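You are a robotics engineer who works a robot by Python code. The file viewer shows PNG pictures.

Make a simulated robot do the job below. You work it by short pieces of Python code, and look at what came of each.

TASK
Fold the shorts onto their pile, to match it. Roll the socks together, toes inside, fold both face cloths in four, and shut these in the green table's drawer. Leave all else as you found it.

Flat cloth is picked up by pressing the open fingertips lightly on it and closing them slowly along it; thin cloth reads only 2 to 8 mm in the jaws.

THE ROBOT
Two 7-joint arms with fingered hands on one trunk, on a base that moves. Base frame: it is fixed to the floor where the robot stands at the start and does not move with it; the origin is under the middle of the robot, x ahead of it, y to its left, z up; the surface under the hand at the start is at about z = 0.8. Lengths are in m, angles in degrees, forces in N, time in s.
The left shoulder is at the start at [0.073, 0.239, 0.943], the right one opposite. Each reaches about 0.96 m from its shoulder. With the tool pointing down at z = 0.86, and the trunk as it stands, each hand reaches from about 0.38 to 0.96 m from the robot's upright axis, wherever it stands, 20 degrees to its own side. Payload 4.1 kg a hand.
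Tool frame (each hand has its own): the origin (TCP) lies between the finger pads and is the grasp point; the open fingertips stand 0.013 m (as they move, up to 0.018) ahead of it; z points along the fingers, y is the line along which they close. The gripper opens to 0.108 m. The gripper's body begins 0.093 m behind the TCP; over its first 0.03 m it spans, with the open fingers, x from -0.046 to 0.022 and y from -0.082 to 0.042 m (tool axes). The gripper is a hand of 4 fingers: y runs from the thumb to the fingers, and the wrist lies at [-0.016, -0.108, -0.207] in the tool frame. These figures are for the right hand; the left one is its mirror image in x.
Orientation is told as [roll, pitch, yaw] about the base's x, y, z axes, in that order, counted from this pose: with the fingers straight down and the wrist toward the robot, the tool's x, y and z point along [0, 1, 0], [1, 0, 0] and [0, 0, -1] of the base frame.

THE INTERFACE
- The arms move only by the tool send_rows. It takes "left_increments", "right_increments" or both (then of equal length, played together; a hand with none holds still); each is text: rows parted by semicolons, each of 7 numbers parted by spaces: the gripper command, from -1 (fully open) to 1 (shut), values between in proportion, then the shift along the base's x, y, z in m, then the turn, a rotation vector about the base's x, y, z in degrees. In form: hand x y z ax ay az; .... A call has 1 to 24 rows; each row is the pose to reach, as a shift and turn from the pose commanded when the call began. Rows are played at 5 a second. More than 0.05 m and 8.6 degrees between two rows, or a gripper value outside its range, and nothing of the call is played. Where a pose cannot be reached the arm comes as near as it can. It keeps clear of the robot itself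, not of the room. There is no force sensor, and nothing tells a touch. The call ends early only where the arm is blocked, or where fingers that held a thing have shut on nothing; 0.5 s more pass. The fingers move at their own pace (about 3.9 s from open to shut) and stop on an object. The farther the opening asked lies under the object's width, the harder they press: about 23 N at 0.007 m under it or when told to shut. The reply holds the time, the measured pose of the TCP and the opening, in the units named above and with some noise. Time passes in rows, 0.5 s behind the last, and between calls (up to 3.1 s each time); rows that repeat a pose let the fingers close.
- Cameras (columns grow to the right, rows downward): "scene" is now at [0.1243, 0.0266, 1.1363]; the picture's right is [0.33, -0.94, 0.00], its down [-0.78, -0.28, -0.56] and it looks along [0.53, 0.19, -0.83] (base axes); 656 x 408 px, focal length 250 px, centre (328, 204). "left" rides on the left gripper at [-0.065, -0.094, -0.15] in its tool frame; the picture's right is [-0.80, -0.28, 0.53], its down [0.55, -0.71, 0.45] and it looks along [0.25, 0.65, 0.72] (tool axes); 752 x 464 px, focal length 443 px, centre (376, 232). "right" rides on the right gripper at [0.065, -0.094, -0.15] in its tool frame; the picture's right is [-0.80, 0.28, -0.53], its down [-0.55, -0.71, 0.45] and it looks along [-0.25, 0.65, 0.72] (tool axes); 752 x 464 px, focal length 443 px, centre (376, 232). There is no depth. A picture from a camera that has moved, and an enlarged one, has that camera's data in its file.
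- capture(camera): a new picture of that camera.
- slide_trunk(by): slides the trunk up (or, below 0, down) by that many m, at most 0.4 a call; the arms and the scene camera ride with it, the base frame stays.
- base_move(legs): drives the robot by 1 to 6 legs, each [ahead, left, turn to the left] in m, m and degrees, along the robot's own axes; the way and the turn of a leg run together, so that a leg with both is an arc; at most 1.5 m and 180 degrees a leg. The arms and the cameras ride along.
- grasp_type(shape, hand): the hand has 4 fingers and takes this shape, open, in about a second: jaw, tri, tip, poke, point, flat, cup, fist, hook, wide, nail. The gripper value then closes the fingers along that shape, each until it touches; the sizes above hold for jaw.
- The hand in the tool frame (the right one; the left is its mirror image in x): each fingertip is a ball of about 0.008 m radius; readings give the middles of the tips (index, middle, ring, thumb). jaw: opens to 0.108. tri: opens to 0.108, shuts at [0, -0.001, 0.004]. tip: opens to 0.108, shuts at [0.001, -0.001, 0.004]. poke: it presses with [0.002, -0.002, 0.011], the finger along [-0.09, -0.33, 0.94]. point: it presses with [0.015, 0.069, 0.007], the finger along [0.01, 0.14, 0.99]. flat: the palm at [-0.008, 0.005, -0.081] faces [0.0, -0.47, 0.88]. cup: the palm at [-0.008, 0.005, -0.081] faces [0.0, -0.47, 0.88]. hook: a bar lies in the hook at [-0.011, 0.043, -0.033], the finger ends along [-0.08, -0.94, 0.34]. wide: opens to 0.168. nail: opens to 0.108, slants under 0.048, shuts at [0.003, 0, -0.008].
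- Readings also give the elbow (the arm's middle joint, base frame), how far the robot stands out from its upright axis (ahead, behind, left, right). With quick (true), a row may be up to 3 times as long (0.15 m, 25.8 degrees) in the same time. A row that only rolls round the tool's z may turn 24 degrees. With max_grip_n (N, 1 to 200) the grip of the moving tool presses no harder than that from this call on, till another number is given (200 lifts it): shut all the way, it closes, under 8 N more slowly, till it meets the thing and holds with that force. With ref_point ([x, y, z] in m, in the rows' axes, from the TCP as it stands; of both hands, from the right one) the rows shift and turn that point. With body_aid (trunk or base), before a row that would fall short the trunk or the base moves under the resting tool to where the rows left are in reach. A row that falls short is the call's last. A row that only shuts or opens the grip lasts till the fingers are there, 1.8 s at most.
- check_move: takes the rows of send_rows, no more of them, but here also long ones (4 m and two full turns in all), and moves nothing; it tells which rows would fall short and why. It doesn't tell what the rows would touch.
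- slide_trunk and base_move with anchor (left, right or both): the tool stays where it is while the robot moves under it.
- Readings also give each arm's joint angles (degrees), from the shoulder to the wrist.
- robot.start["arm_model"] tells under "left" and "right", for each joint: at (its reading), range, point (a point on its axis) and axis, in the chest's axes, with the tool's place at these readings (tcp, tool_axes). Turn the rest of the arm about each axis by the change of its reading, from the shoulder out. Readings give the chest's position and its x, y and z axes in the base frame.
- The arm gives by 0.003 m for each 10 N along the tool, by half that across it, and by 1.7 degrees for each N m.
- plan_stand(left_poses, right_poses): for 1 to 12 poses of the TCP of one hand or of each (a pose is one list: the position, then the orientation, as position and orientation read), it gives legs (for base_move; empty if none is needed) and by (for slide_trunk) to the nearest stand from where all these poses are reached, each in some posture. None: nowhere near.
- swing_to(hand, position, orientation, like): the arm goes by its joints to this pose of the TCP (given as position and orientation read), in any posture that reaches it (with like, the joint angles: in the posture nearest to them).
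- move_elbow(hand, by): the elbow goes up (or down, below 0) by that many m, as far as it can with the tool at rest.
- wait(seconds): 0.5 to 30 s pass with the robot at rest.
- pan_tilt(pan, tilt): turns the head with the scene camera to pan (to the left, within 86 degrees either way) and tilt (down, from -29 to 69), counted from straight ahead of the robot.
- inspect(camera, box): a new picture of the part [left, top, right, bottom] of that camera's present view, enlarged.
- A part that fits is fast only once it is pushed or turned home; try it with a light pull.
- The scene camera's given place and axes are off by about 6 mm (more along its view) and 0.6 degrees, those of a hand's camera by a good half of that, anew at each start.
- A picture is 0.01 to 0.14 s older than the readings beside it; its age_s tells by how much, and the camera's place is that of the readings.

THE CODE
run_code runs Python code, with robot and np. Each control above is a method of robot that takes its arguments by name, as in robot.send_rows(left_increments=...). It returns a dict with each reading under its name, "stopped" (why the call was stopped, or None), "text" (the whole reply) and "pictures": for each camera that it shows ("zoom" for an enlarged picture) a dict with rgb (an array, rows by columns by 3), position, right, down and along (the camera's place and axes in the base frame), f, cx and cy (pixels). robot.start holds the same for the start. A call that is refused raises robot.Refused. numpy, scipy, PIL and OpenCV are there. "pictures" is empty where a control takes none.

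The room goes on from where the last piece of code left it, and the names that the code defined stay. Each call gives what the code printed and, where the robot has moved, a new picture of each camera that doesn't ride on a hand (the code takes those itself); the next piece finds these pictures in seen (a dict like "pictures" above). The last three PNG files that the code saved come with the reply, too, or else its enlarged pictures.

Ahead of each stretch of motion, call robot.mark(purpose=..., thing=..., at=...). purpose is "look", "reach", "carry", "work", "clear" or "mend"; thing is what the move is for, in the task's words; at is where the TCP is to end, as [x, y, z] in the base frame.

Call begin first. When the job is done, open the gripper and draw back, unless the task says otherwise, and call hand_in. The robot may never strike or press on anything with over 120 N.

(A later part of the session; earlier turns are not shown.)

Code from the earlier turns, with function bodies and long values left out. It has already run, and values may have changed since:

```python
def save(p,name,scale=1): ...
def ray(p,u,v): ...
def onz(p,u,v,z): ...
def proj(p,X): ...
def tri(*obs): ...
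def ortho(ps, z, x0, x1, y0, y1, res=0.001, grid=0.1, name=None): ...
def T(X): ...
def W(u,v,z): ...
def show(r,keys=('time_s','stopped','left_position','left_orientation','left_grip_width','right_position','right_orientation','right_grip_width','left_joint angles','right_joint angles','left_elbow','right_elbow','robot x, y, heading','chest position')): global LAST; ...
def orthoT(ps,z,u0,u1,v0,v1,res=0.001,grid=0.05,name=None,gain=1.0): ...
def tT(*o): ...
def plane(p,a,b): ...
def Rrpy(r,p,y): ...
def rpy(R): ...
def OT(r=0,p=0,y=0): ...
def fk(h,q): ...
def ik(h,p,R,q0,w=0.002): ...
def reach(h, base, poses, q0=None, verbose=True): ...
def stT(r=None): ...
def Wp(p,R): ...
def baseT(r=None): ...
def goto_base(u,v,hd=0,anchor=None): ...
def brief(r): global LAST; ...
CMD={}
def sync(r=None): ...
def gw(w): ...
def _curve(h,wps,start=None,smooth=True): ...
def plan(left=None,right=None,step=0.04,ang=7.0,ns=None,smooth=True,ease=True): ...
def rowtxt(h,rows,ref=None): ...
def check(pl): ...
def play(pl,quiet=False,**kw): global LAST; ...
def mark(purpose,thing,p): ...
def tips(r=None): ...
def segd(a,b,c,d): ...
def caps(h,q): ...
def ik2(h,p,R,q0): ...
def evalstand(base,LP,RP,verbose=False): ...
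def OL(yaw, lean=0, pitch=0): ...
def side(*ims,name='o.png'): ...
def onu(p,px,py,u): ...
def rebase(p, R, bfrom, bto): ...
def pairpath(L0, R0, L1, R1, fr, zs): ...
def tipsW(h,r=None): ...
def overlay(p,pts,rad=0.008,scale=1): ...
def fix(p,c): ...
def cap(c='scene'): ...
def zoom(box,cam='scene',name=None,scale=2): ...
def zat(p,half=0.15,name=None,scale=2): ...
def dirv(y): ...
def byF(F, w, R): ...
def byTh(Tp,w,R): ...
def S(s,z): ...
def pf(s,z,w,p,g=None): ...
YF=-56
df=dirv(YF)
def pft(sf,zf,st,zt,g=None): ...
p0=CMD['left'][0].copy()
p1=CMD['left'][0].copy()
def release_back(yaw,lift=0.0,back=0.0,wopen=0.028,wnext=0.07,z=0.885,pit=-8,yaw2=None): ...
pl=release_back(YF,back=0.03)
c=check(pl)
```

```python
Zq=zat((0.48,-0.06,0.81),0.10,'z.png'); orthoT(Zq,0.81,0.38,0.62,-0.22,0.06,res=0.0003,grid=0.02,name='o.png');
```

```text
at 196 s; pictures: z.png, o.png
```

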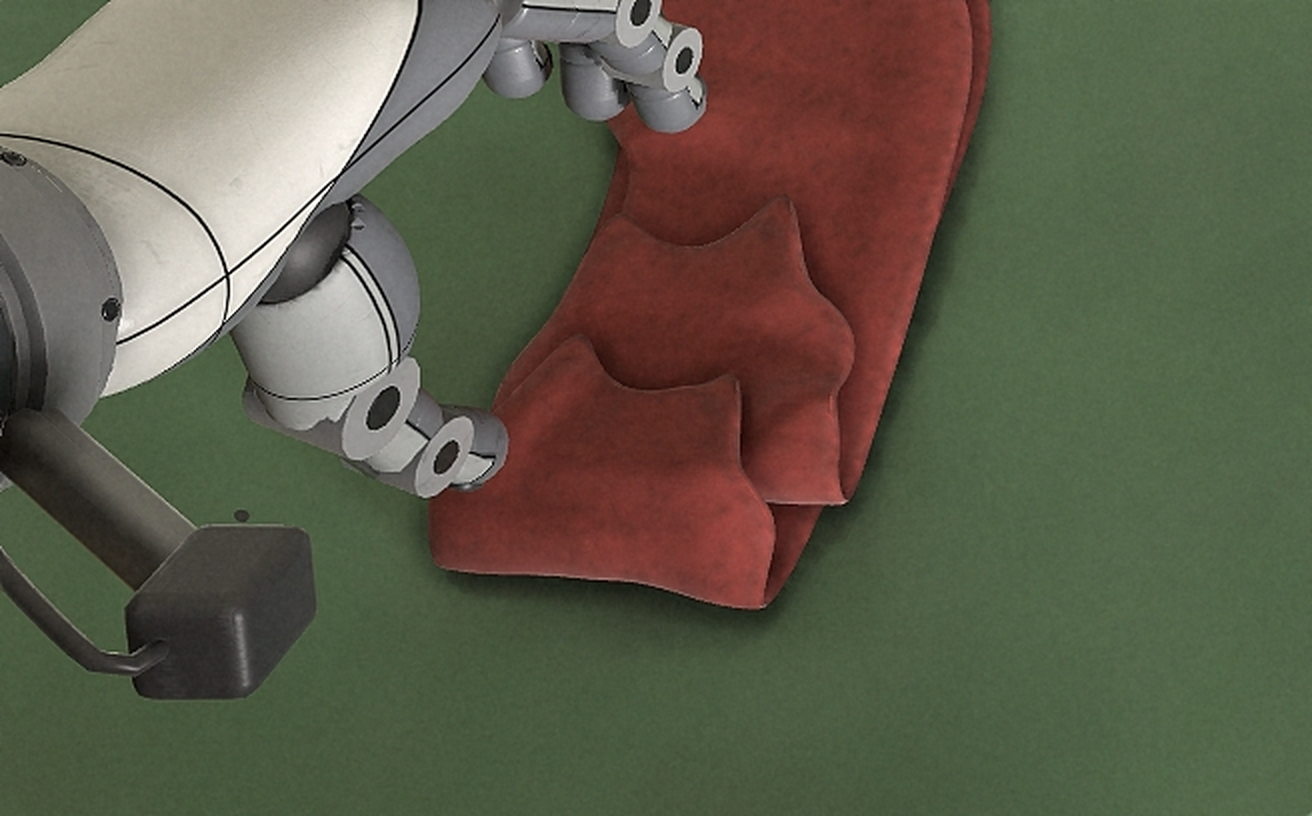

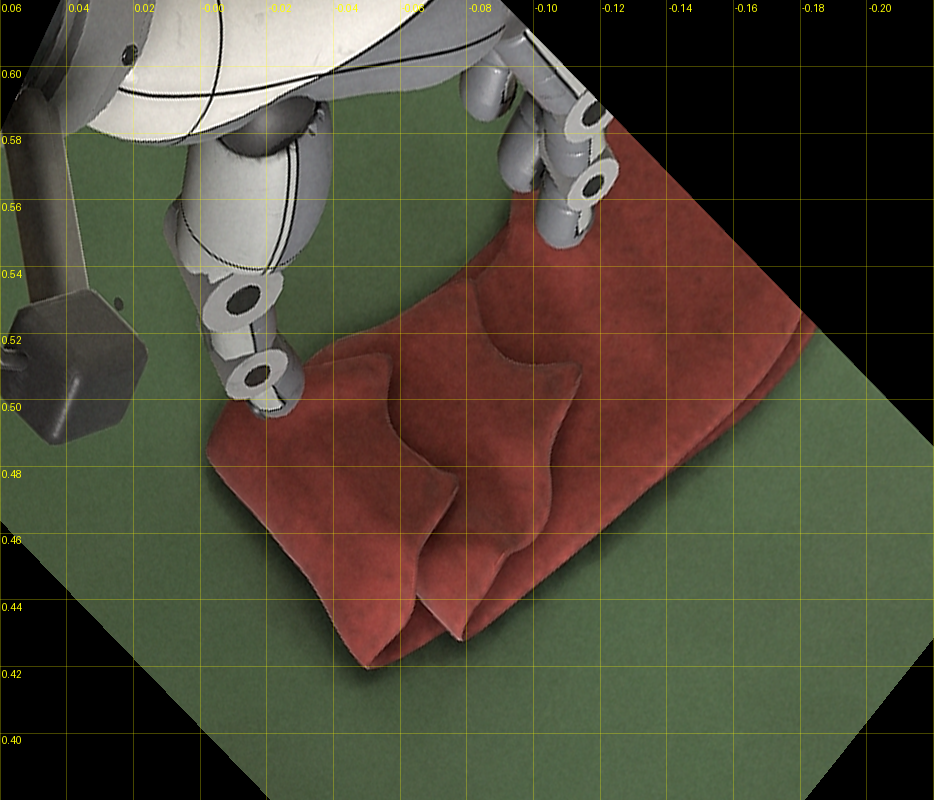

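```python
YF=-53; df=dirv(YF); N0=np.array([0.4525,-0.028,0])
mark('work','the socks',tuple(S(0.03,0.825)))
sf=0.041; zf=0.818
pl=plan(left=[pft(sf,0.85,-0.02,0.84),pft(sf,zf,-0.02,0.808)],ns=[6,4])
r=play(pl); tips()
pl=plan(left=[pft(sf,zf,0.002,0.808),pft(sf,zf,0.008,0.821),pft(sf,zf,0.02,0.830),pft(sf,zf,0.021,0.830,g=1.0)],ns=[5,4,4,1],smooth=False)
c=check(pl); r=play(pl,max_grip_n=12); tips(); save(cap('left'),'l.png'); Zq=zat(S(0.04,0.81),0.08,'z.png')
```

```text
t 198.4 stopped None base [ -0.056   0.003 -17.8  ] chest z 1.2704
  left [ 0.4586 -0.035   0.8184] [  0.   -9.4 -53.1] w 0.0453 q [  53.   58. -105.  119.  -15.  -42.   96.] elb [0.42 0.38 1.16]
  right [ 0.5207 -0.4987  1.0004] [ 0.1  0.1 -0. ] w 0.0592 q [ 68.  71. -80. 106.  58. -44.  48.] elb [ 0.09 -0.61  1.28]
  err {'left': array([0.0002, 0.0008, 0.0015])}
left tool [[-0.0094, 0.0298, 0.0038], [0.0089, 0.0292, 0.005], [0.0287, 0.0306, -0.0002], [0.0033, -0.0319, 0.0024]] 
   z [0.8115 0.8102 0.8156 0.8028]
right tool [[0.0089, 0.0377, 0.005], [-0.0092, 0.0379, 0.0045], [-0.028, 0.0378, 0.0001], [-0.0039, -0.0383, 0.0025]] 
   z [0.9873 0.9878 0.9922 0.99  ]
check (14 rows): every row is in reach
left fingertips at the last pose, as now bent (base frame): [[0.442, -0.202, 0.809], [0.458, -0.196, 0.809], [0.477, -0.192, 0.812], [0.434, -0.15, 0.841]]
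t 201.8 stopped None base [ -0.056   0.003 -17.8  ] chest z 1.2706
  left [ 0.4727 -0.0541  0.8278] [  0.1  30.8 -53.1] w 0.0093 q [  92.   37. -126.  111.   66.  -36.   68.] elb [0.49 0.18 1.32]
  right [ 0.5209 -0.499   1.0002] [ 0.1  0.1 -0. ] w 0.0592 q [ 68.  71. -80. 107.  58. -44.  48.] elb [ 0.09 -0.61  1.28]
  err {'left': array([0.0003, 0.0003, 0.0004])}
left tool [[-0.0085, 0.0097, 0.0032], [0.0103, 0.0111, 0.0042], [0.0287, 0.0069, 0.0011], [-0.0006, -0.0078, 0.0021]] 
   z [0.8121 0.8105 0.8154 0.822 ]
right tool [[0.0089, 0.0377, 0.005], [-0.0092, 0.0379, 0.0045], [-0.028, 0.0378, 0.0001], [-0.0039, -0.0383, 0.0025]] 
   z [0.9871 0.9876 0.992  0.9898]
at 202 s; pictures: scene, l.png, z.png
```

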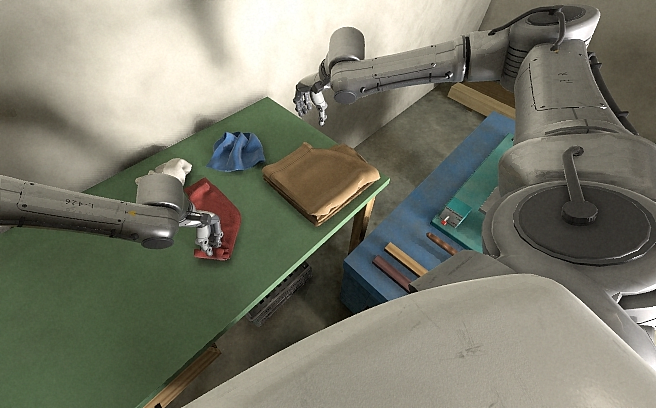

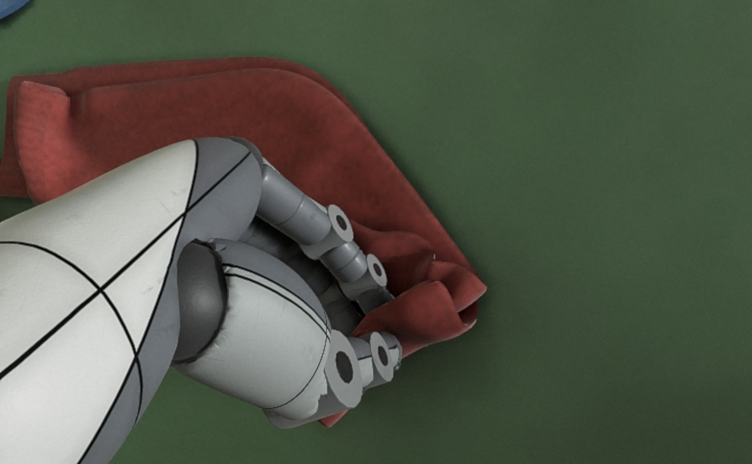

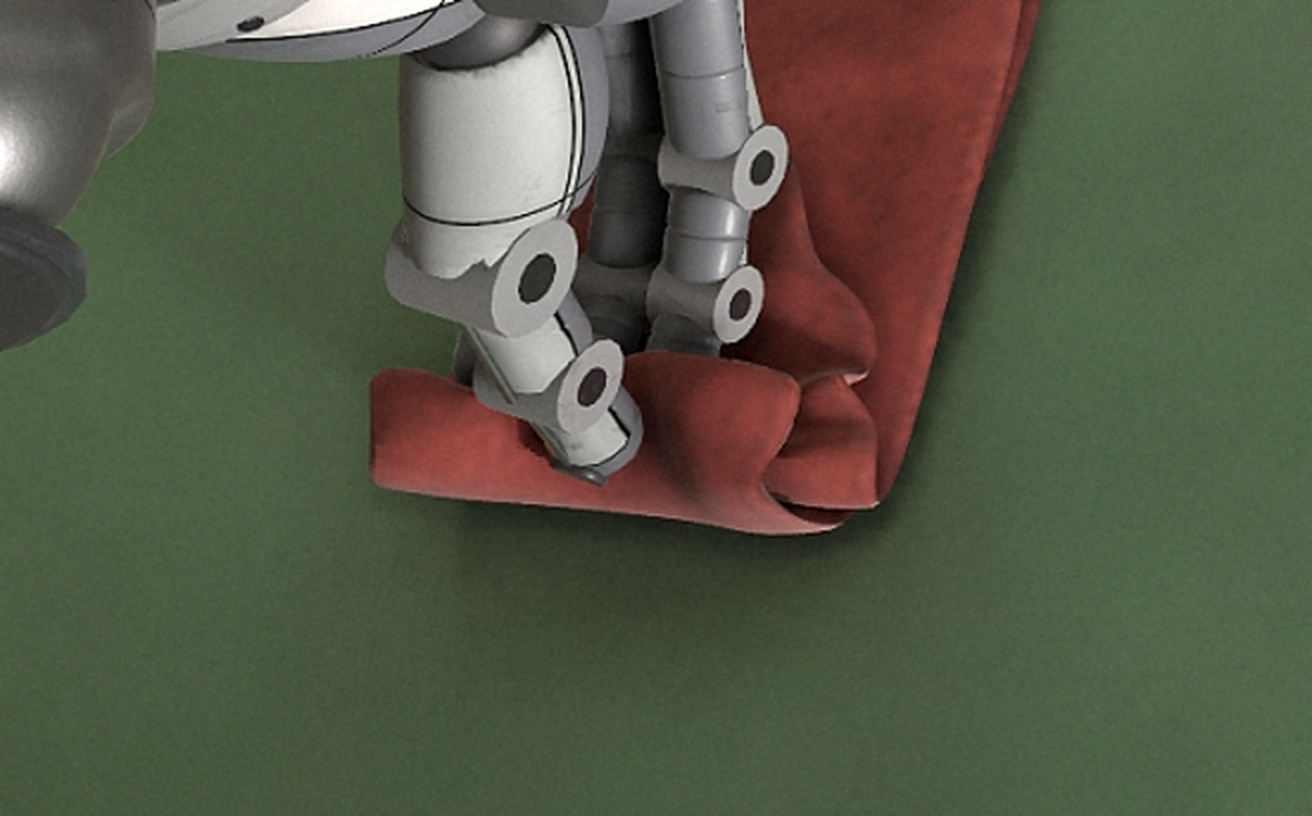

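```python
mark('work','the socks',tuple(S(0.115,0.84)))
pl=plan(left=[(S(0.042,0.848),OL(YF,0,38)),(S(0.075,0.858),OL(YF,0,46))],step=0.012)
r=play(pl); tips(); save(cap('left'),'l.png'); Zq=zat(S(0.06,0.82),0.08,'z.png')
```

```text
t 203.3 stopped None base [ -0.056   0.003 -17.8  ] chest z 1.2706
  left [ 0.4977 -0.088   0.8573] [ -0.1  45.9 -52.9] w 0.0062 q [  94.   27. -119.   92.  106.  -52.   38.] elb [0.48 0.11 1.32]
  right [ 0.5211 -0.4997  0.9996] [0.2 0.1 0. ] w 0.0592 q [ 68.  71. -80. 107.  58. -44.  48.] elb [ 0.09 -0.61  1.28]
  err {'left': array([ 0.    , -0.0001, -0.0007])}
left tool [[-0.0079, 0.0092, 0.0036], [0.0094, 0.0098, 0.0039], [0.0281, 0.0067, 0.0008], [-0.0006, -0.0078, 0.0021]] 
   z [0.8402 0.8395 0.8439 0.8534]
right tool [[0.0089, 0.0377, 0.005], [-0.0092, 0.0379, 0.0045], [-0.028, 0.0378, 0.0001], [-0.0039, -0.0383, 0.0025]] 
   z [0.9866 0.987  0.9913 0.9892]
at 203 s; pictures: scene, l.png, z.png
```

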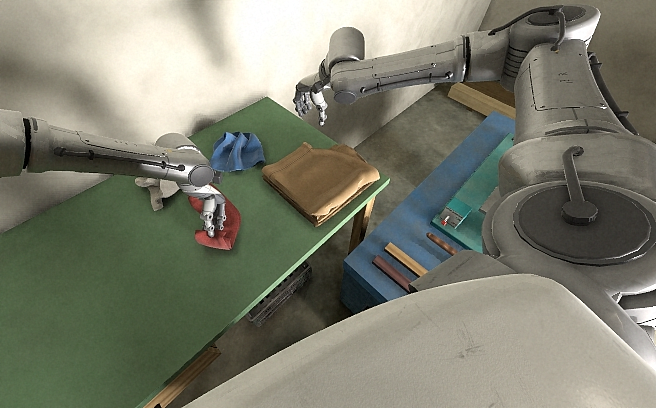

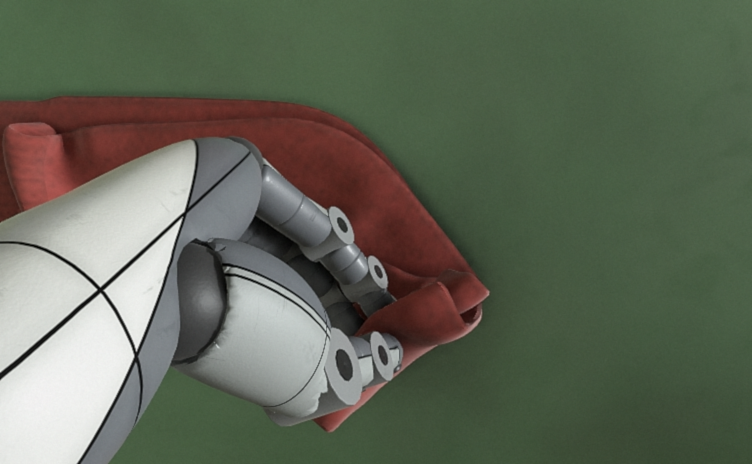

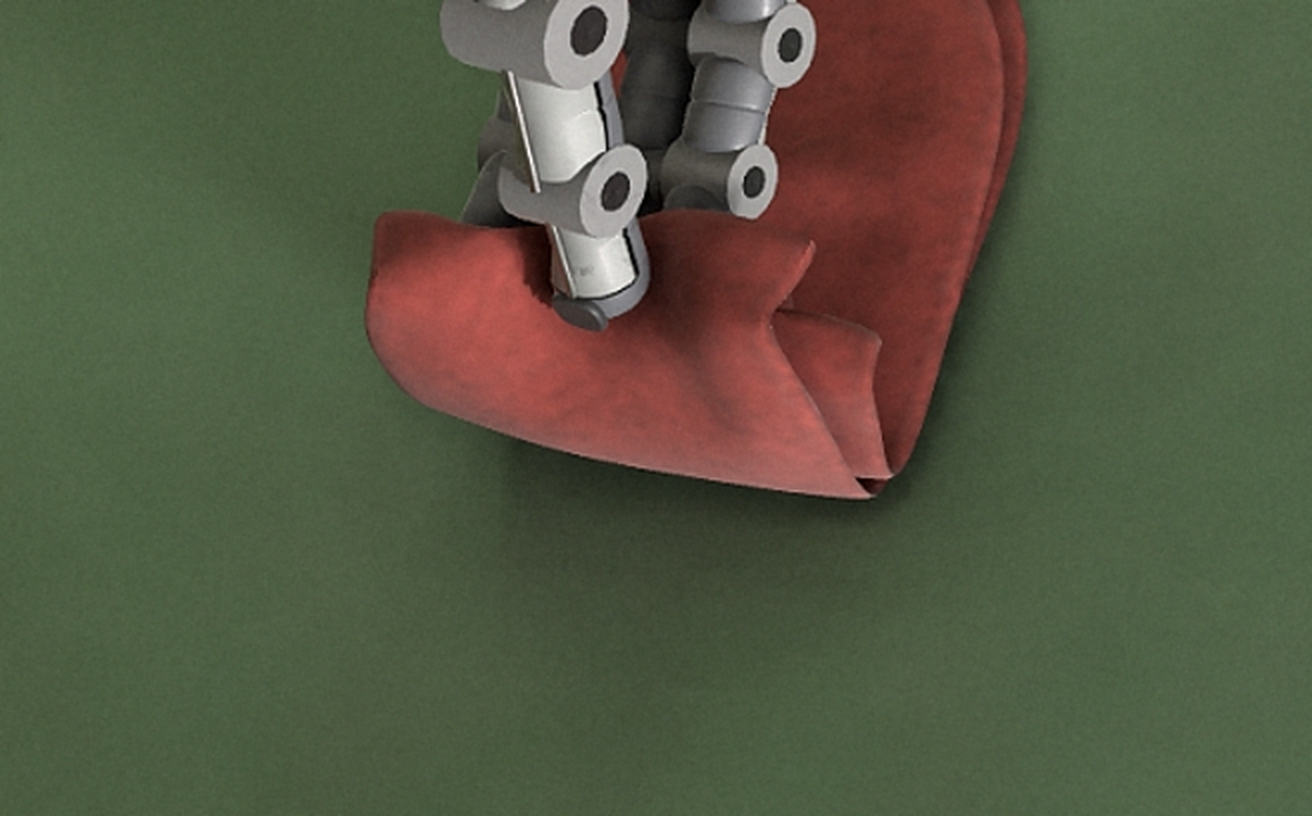

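```python
pl=plan(left=[(S(0.10,0.852),OL(YF,0,50)),(S(0.116,0.836),OL(YF,0,50))],step=0.012)
r=play(pl); tips(); Zq=zat(S(0.08,0.82),0.08,'z0.png')
pl=release_back(YF,back=0.06,z=0.895)
c=check(pl)
if 'every row' in c['text']:
    r=play(pl); Lx=cap('left'); save(Lx,'l.png'); Zq=zat((0.53,-0.11,0.81),0.11,'z.png')
```

```text
t 205.1 stopped None base [ -0.056   0.003 -17.8  ] chest z 1.2716
  left [ 0.5223 -0.1206  0.8357] [  0.1  50.1 -53. ] w 0.0028 q [  89.   18. -115.   72.  112.  -62.   27.] elb [0.46 0.06 1.27]
  right [ 0.5208 -0.4993  1.    ] [0.2 0.1 0. ] w 0.0592 q [ 67.  71. -80. 107.  58. -44.  48.] elb [ 0.09 -0.61  1.28]
  err {'left': array([ 0.    , -0.    , -0.0003])}
left tool [[-0.0079, 0.0092, 0.0036], [0.0091, 0.0084, 0.0042], [0.0277, 0.0046, 0.0012], [-0.001, -0.0088, 0.0038]] 
   z [0.8183 0.8186 0.8234 0.832 ]
right tool [[0.0089, 0.0377, 0.005], [-0.0092, 0.0379, 0.0045], [-0.028, 0.0378, 0.0001], [-0.0039, -0.0383, 0.0025]] 
   z [0.987  0.9874 0.9917 0.9896]
check (17 rows): every row is in reach
left fingertips at the last pose, as now bent (base frame): [[0.446, -0.21, 0.892], [0.462, -0.204, 0.892], [0.477, -0.192, 0.895], [0.446, -0.192, 0.891]]
t 209.1 stopped None base [ -0.056   0.003 -17.8  ] chest z 1.2713
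  left [ 0.4863 -0.0729  0.8944] [ -0.2  -7.9 -52.9] w 0.0691 q [  69.   58. -109.  124.   -1.  -44.   95.] elb [0.45 0.35 1.24]
  right [ 0.5214 -0.4996  0.9994] [ 0.2  0.2 -0. ] w 0.0592 q [ 67.  71. -80. 106.  58. -44.  48.] elb [ 0.09 -0.61  1.28]
  err {'left': array([ 0.0001, -0.0001, -0.0006])}
at 209 s; pictures: scene, z0.png, l.png, z.png
```

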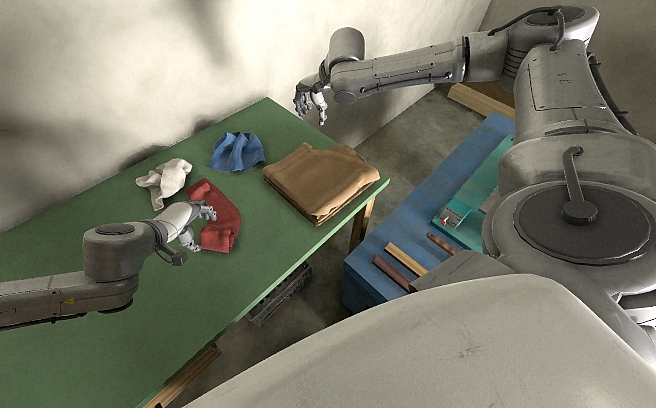

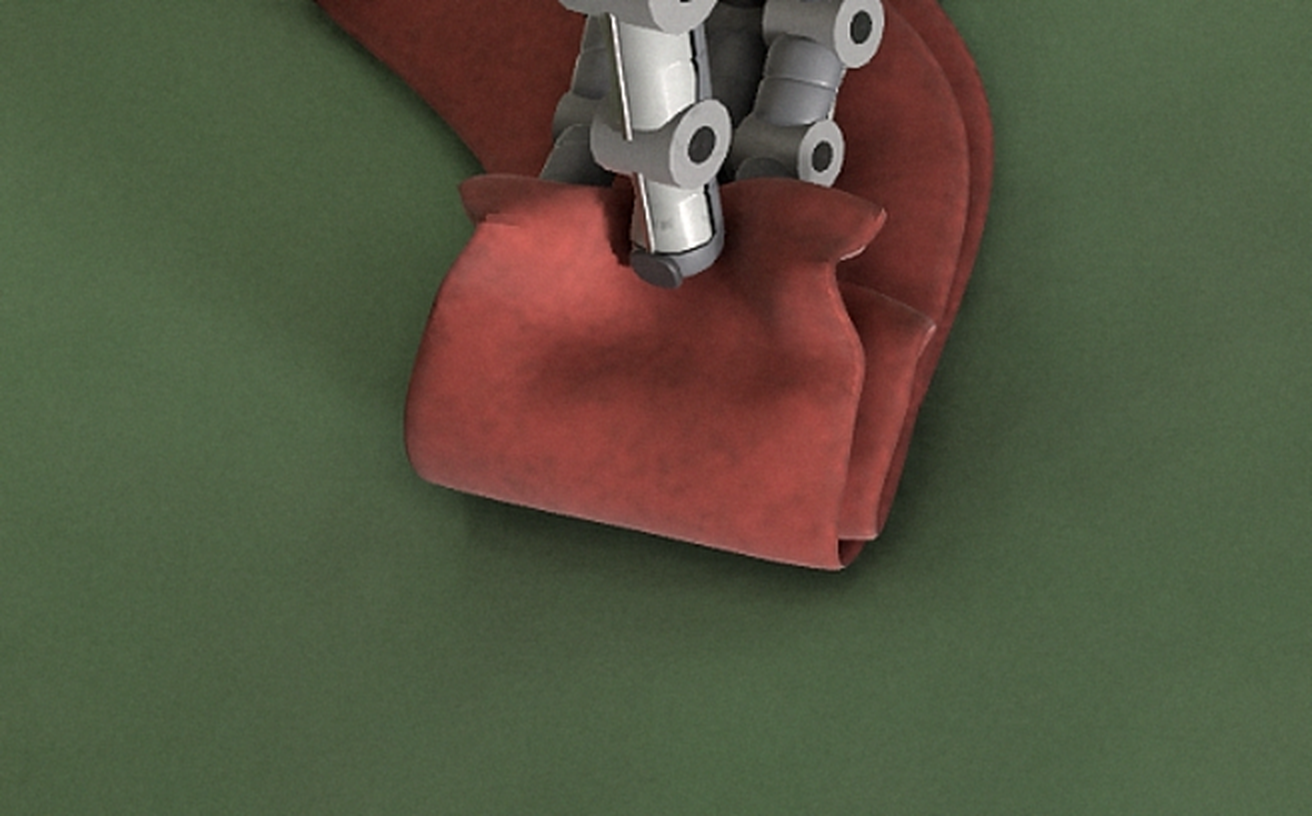

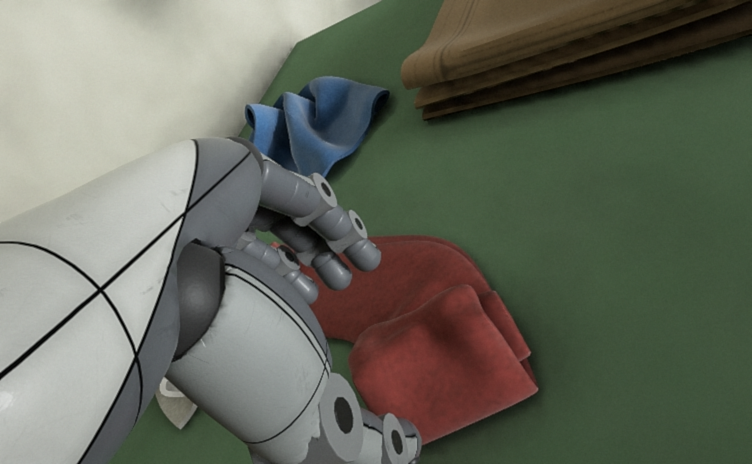

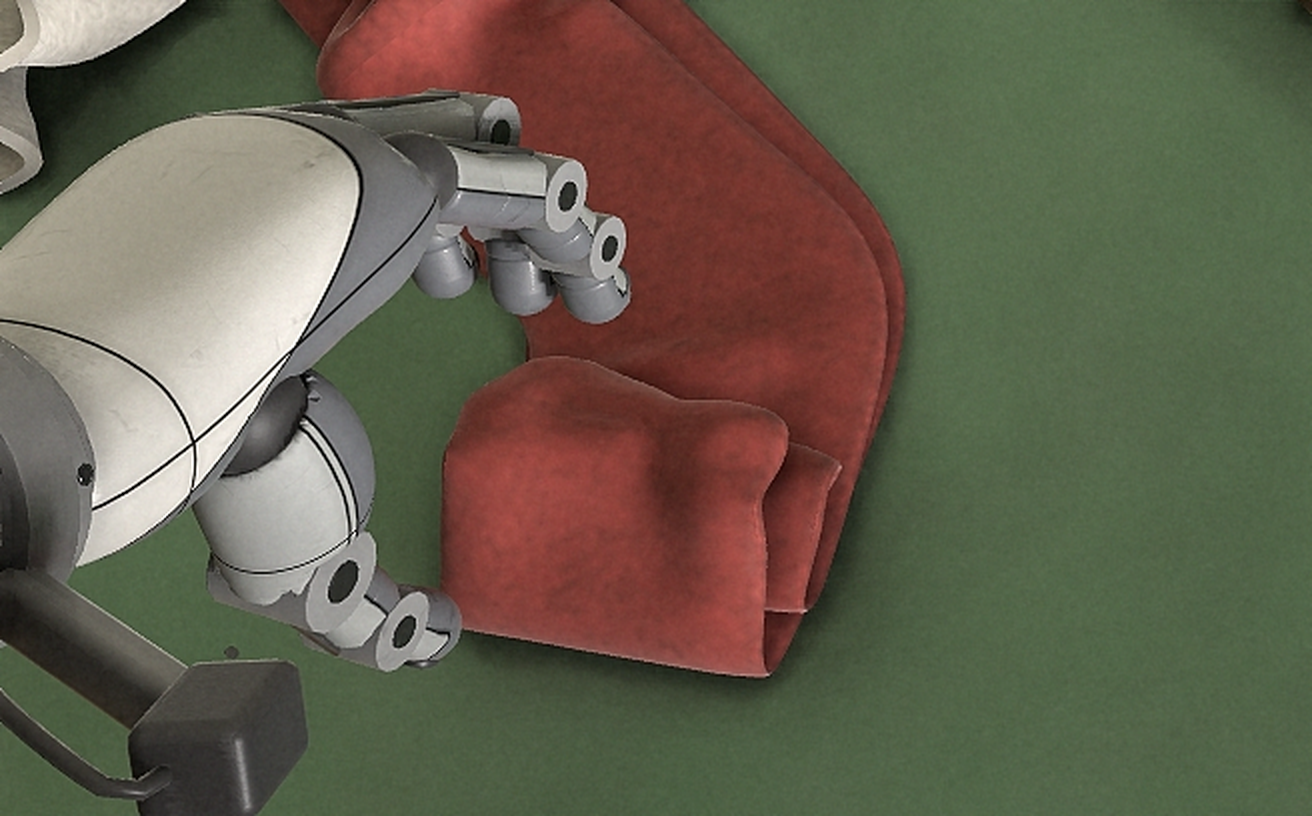

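```python
Zq=zat((0.58,-0.12,0.81),0.16); side(orthoT(Zq,0.812,0.42,0.78,-0.24,0.0,res=0.0004,grid=0.02),orthoT(Lx,0.812,0.42,0.78,-0.24,0.0,res=0.0004,grid=0.02))
Zq2=zat((0.53,-0.11,0.81),0.11)
print('rear right',tT((Zq2,768/2,676/2),(Lx,537,390)),'front right',tT((Zq2,785/2,420/2),(Lx,473,290)))
```

```text
rear right (array([ 0.4497, -0.0875,  0.8016]), [array([0.1, 1. ]), array([-0.7, -0.9])]) front right (array([ 0.4845, -0.129 ,  0.8327]), [array([3.3, 6.4]), array([-6. , -3.2])])
at 209 s; pictures: o.png
```

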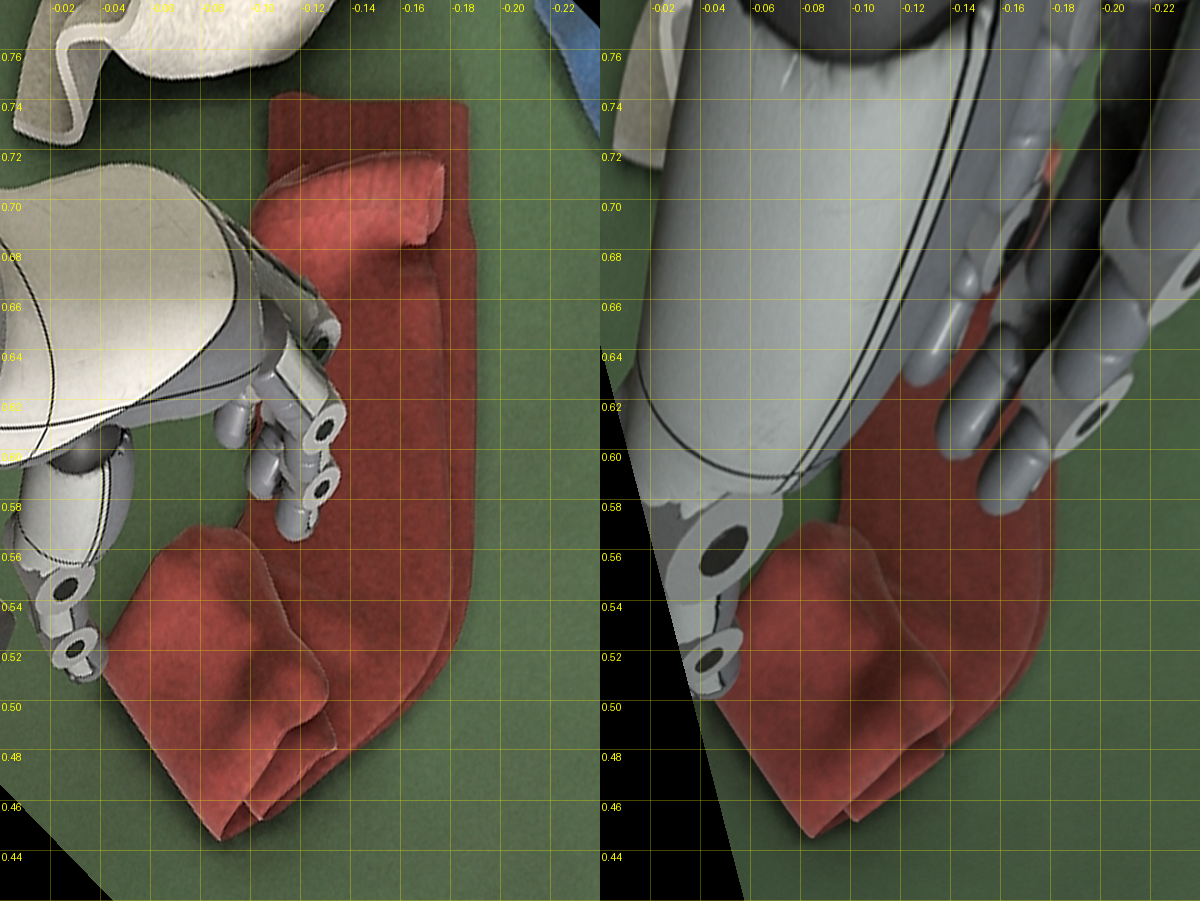

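```python
YF=-56; df=dirv(YF); N0=np.array([0.483,-0.064,0])
mark('work','the socks',tuple(S(0.03,0.83)))
sf=0.047; zf=0.822
pl=plan(left=[pft(sf,0.865,-0.022,0.852),pft(sf,zf,-0.02,0.808)],ns=[5,5])
r=play(pl); tips()
pl=plan(left=[pft(sf,zf,0.002,0.808),pft(sf,zf,0.009,0.821),pft(sf,zf,0.022,0.832),pft(sf,zf,0.025,0.832,g=1.0)],ns=[5,4,4,1],smooth=False)
r=play(pl,max_grip_n=12); tips(); save(cap('left'),'l.png'); Zq=zat(S(0.04,0.81),0.08,'z.png')
```

```text
t 211.5 stopped None base [ -0.056   0.003 -17.8  ] chest z 1.2711
  left [ 0.4905 -0.0735  0.82  ] [  0.  -11.7 -55.9] w 0.0539 q [  56.   54. -104.  112.  -15.  -37.   97.] elb [0.43 0.35 1.16]
  right [ 0.5208 -0.4986  1.0005] [ 0.1  0.1 -0. ] w 0.0592 q [ 68.  71. -80. 106.  58. -44.  48.] elb [ 0.09 -0.61  1.28]
  err {'left': array([0.0004, 0.001 , 0.0011])}
left tool [[-0.0076, 0.034, 0.0036], [0.0099, 0.0342, 0.0048], [0.0281, 0.0351, 0.0007], [0.003, -0.0349, 0.003]] 
   z [0.8154 0.8142 0.8184 0.802 ]
right tool [[0.0089, 0.0377, 0.005], [-0.0092, 0.0379, 0.0045], [-0.028, 0.0378, 0.0001], [-0.0039, -0.0383, 0.0025]] 
   z [0.9874 0.9879 0.9923 0.9901]
t 214.7 stopped None base [ -0.056   0.003 -17.8  ] chest z 1.2701
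  left [ 0.5043 -0.0948  0.831 ] [  0.1  24.3 -55.9] w 0.0136 q [  94.   34. -128.  106.   61.  -30.   70.] elb [0.48 0.16 1.32]
  right [ 0.5211 -0.4991  1.0001] [ 0.1  0.1 -0. ] w 0.0592 q [ 68.  71. -80. 107.  58. -44.  48.] elb [ 0.09 -0.61  1.28]
  err {'left': array([0.0002, 0.0004, 0.0004])}
left tool [[-0.0096, 0.0124, 0.0033], [0.0097, 0.0119, 0.0038], [0.0275, 0.01, 0.0], [-0.0014, -0.0087, 0.0007]] 
   z [0.8149 0.8147 0.8189 0.8259]
right tool [[0.0089, 0.0377, 0.005], [-0.0092, 0.0379, 0.0045], [-0.028, 0.0378, 0.0001], [-0.0039, -0.0383, 0.0025]] 
   z [0.987  0.9875 0.9919 0.9897]
at 215 s; pictures: scene, l.png, z.png
```

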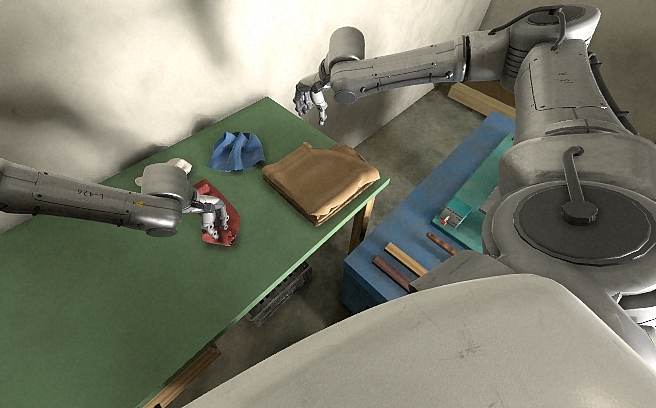

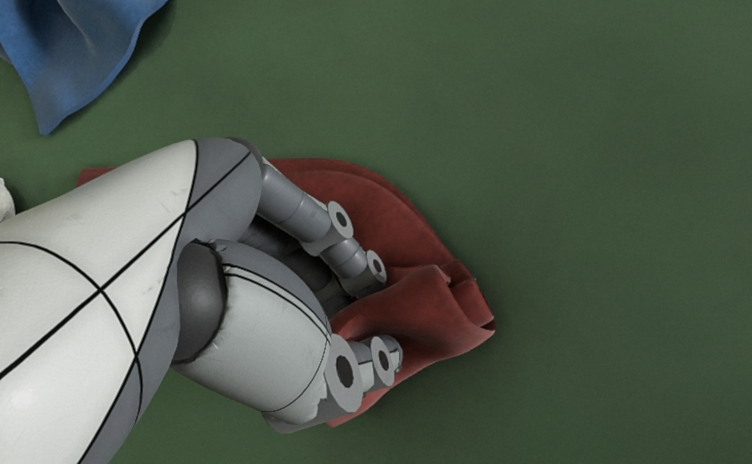

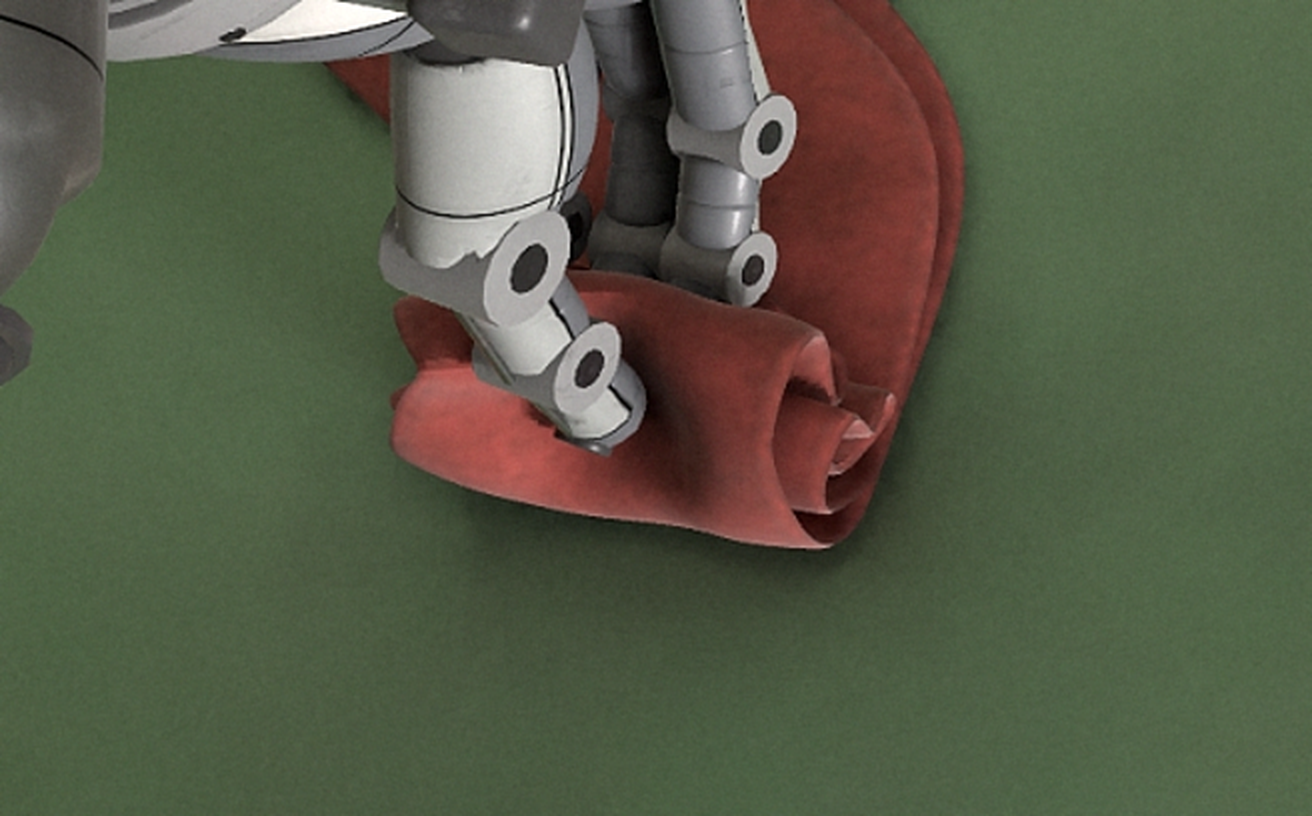

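```python
p0=CMD['left'][0].copy()
pl=plan(left=[(p0+[-0.075,0.035,-0.001],)],step=0.012)
r=play(pl); Zq=zat((0.52,-0.09,0.81),0.16,'z.png'); Lx=cap('left'); side(orthoT(Zq,0.808,0.36,0.74,-0.22,0.04,res=0.0004,grid=0.02),orthoT(Lx,0.808,0.36,0.74,-0.22,0.04,res=0.0004,grid=0.02))
```

```text
t 216.6 stopped None base [ -0.056   0.003 -17.8  ] chest z 1.27
  left [ 0.4293 -0.0603  0.8303] [  0.2  24.2 -55.9] w 0.0081 q [  87.   41. -123.  120.   45.  -42.   81.] elb [0.49 0.21 1.29]
  right [ 0.5208 -0.4994  1.    ] [0.2 0.1 0. ] w 0.0592 q [ 68.  71. -80. 107.  58. -44.  48.] elb [ 0.09 -0.61  1.28]
  err {'left': array([ 0.0003, -0.0001,  0.0007])}
at 217 s; pictures: scene, z.png, o.png
```

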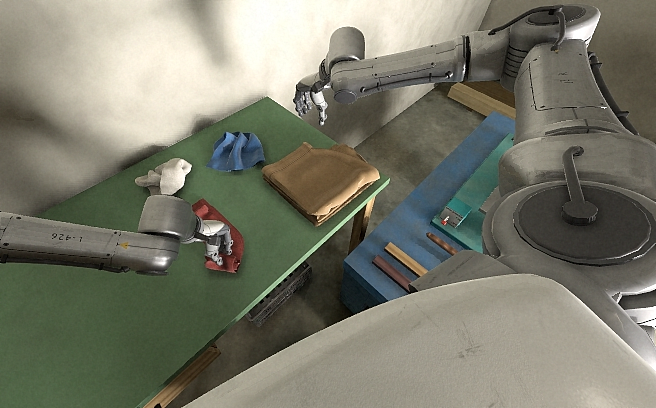

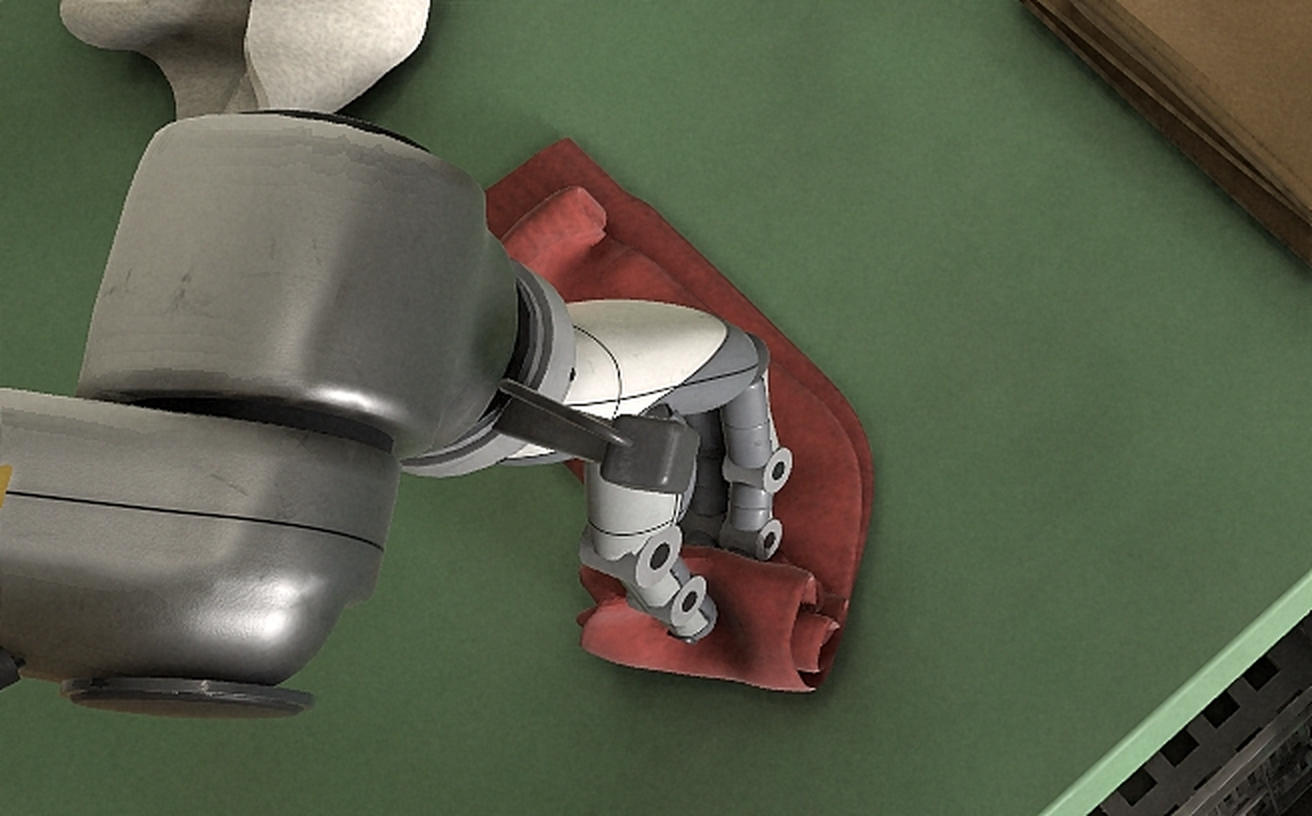

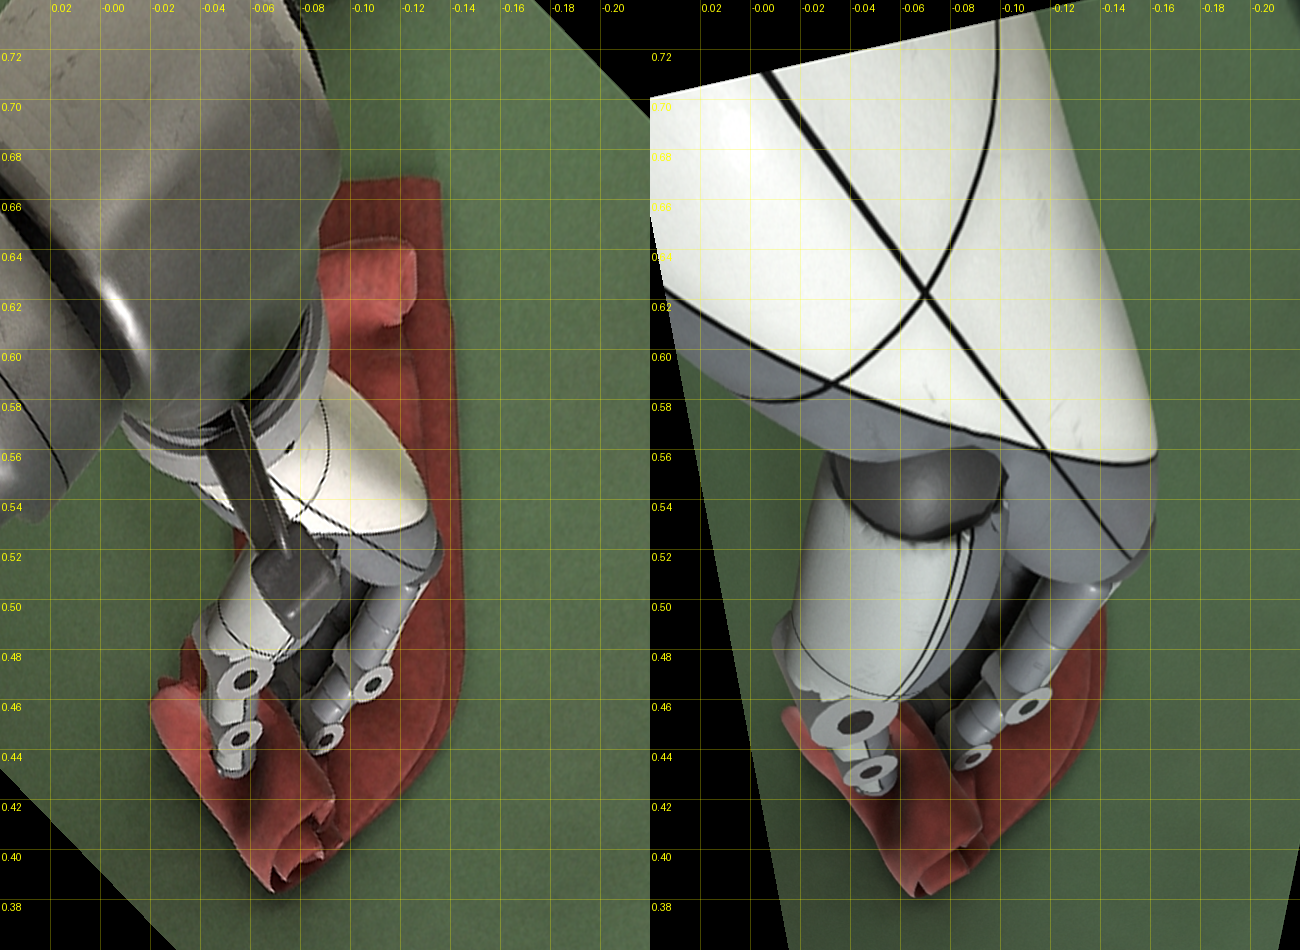

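```python
mark('work','the socks',(0.517,-0.099,0.842))
pl=plan(left=[((0.442,-0.066,0.856),OL(-48,0,33)),((0.478,-0.086,0.868),OL(-27,0,44)),((0.507,-0.097,0.857),OL(-10,0,49)),((0.519,-0.099,0.841),OL(-4,0,50))],step=0.012,ang=6)
c=check(pl)
if 'every row' in c['text']:
    r=play(pl); tips(); save(cap('left'),'l.png'); Zq=zat((0.5,-0.09,0.82),0.10,'z.png')
```

```text
check (12 rows): every row is in reach
left fingertips at the last pose, as now bent (base frame): [[0.476, -0.241, 0.83], [0.482, -0.225, 0.829], [0.487, -0.207, 0.835], [0.467, -0.231, 0.847]]
t 219.9 stopped None base [ -0.056   0.003 -17.8  ] chest z 1.2733
  left [ 0.5192 -0.0988  0.8408] [ 0.2 49.9 -3.7] w 0.004 q [  88.   31. -114.   83.  114.  -53.   70.] elb [0.48 0.14 1.28]
  right [ 0.5206 -0.4995  1.0001] [0.2 0.1 0. ] w 0.0592 q [ 67.  71. -80. 106.  58. -43.  48.] elb [ 0.09 -0.61  1.28]
  err {'left': array([ 0.0002,  0.0002, -0.0002])}
left tool [[-0.009, 0.0097, 0.004], [0.009, 0.0113, 0.0049], [0.0284, 0.0052, -0.0002], [-0.0008, -0.0103, 0.0028]] 
   z [0.8228 0.821  0.829  0.8389]
right tool [[0.0089, 0.0377, 0.005], [-0.0092, 0.0379, 0.0045], [-0.028, 0.0378, 0.0001], [-0.0039, -0.0383, 0.0025]] 
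   z [0.9871 0.9875 0.9918 0.9897]
at 220 s; pictures: scene, l.png, z.png
```

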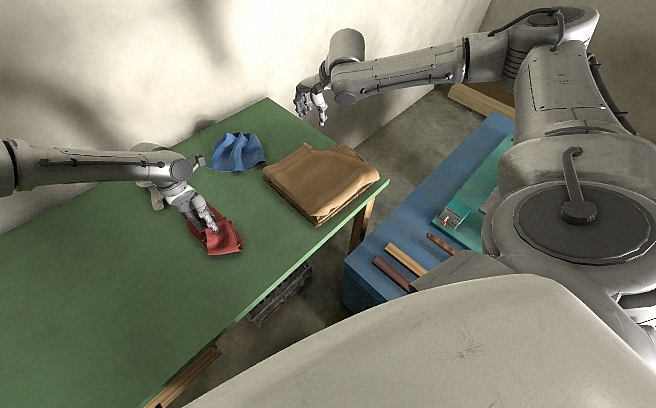

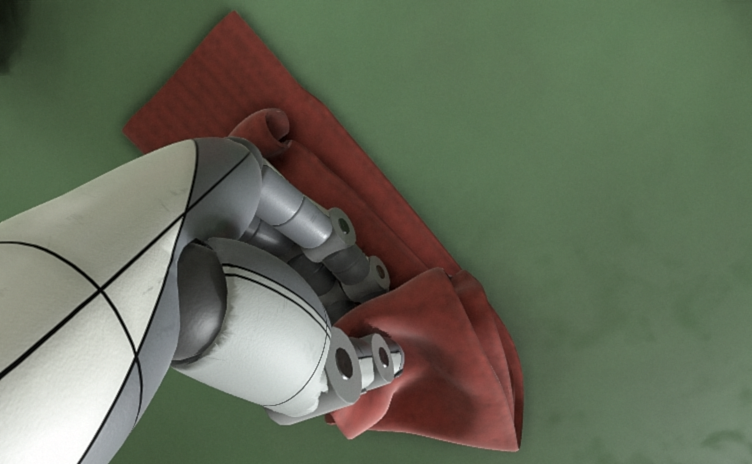

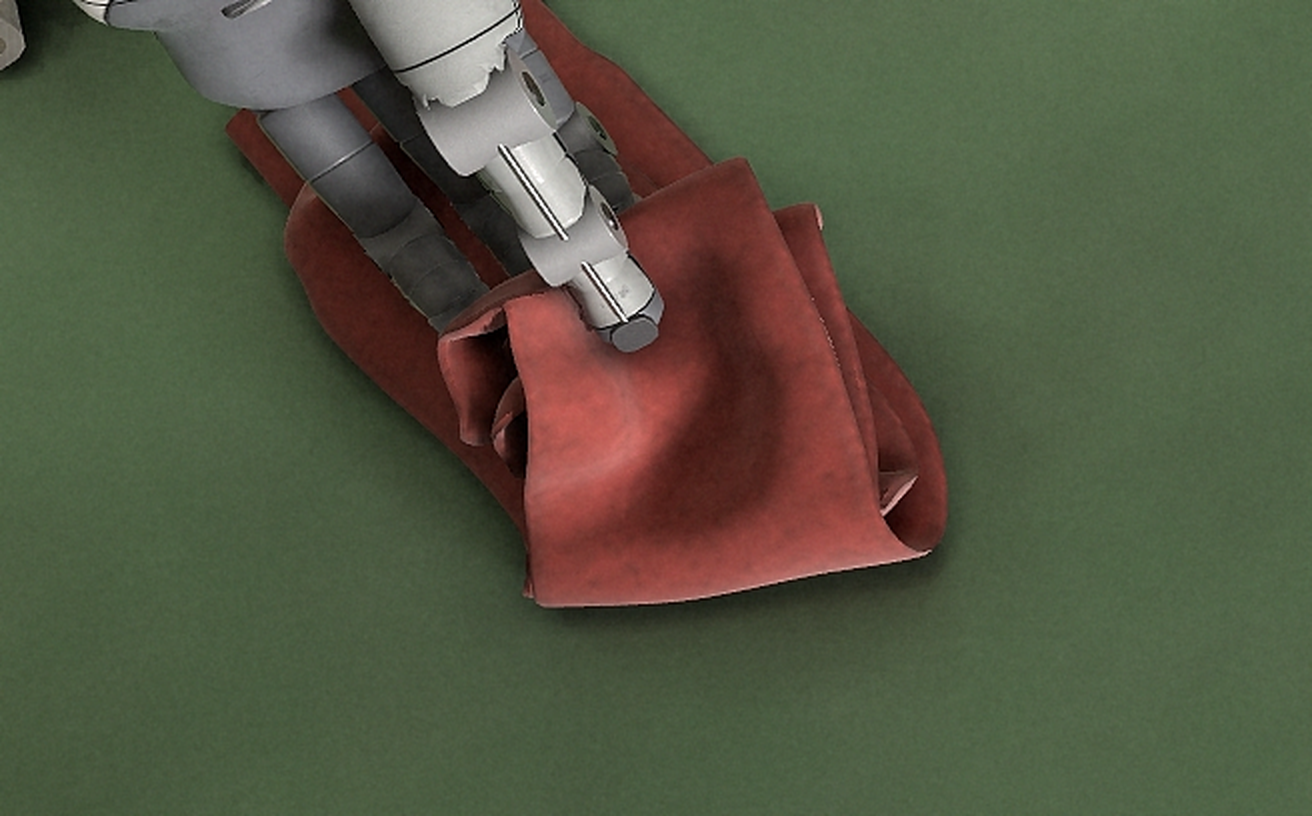

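```python
pl=release_back(-4,back=0.06,z=0.90,yaw2=-12)
c=check(pl)
if 'every row' in c['text']:
    r=play(pl); Lx=cap('left'); save(Lx,'l.png'); Zq=zat((0.54,-0.09,0.81),0.12,'z.png')
    side(orthoT(Zq,0.812,0.38,0.72,-0.2,0.0,res=0.0004,grid=0.02),orthoT(Lx,0.812,0.38,0.72,-0.2,0.0,res=0.0004,grid=0.02))
```

```text
check (17 rows): every row is in reach
left fingertips at the last pose, as now bent (base frame): [[0.423, -0.226, 0.898], [0.432, -0.21, 0.897], [0.435, -0.19, 0.901], [0.409, -0.209, 0.896]]
t 223.9 stopped None base [ -0.056   0.003 -17.8  ] chest z 1.2671
  left [ 0.4594 -0.0956  0.9003] [  0.1  -7.9 -12.1] w 0.0698 q [  86.   37. -122.  131.   20.  -86.  141.] elb [0.49 0.19 1.28]
  right [ 0.5211 -0.4995  0.9998] [0.2 0.1 0. ] w 0.0592 q [ 68.  71. -80. 107.  59. -44.  48.] elb [ 0.09 -0.61  1.28]
  err {'left': array([ 0.0003, -0.0007,  0.0003])}
at 224 s; pictures: scene, l.png, z.png, o.png
```

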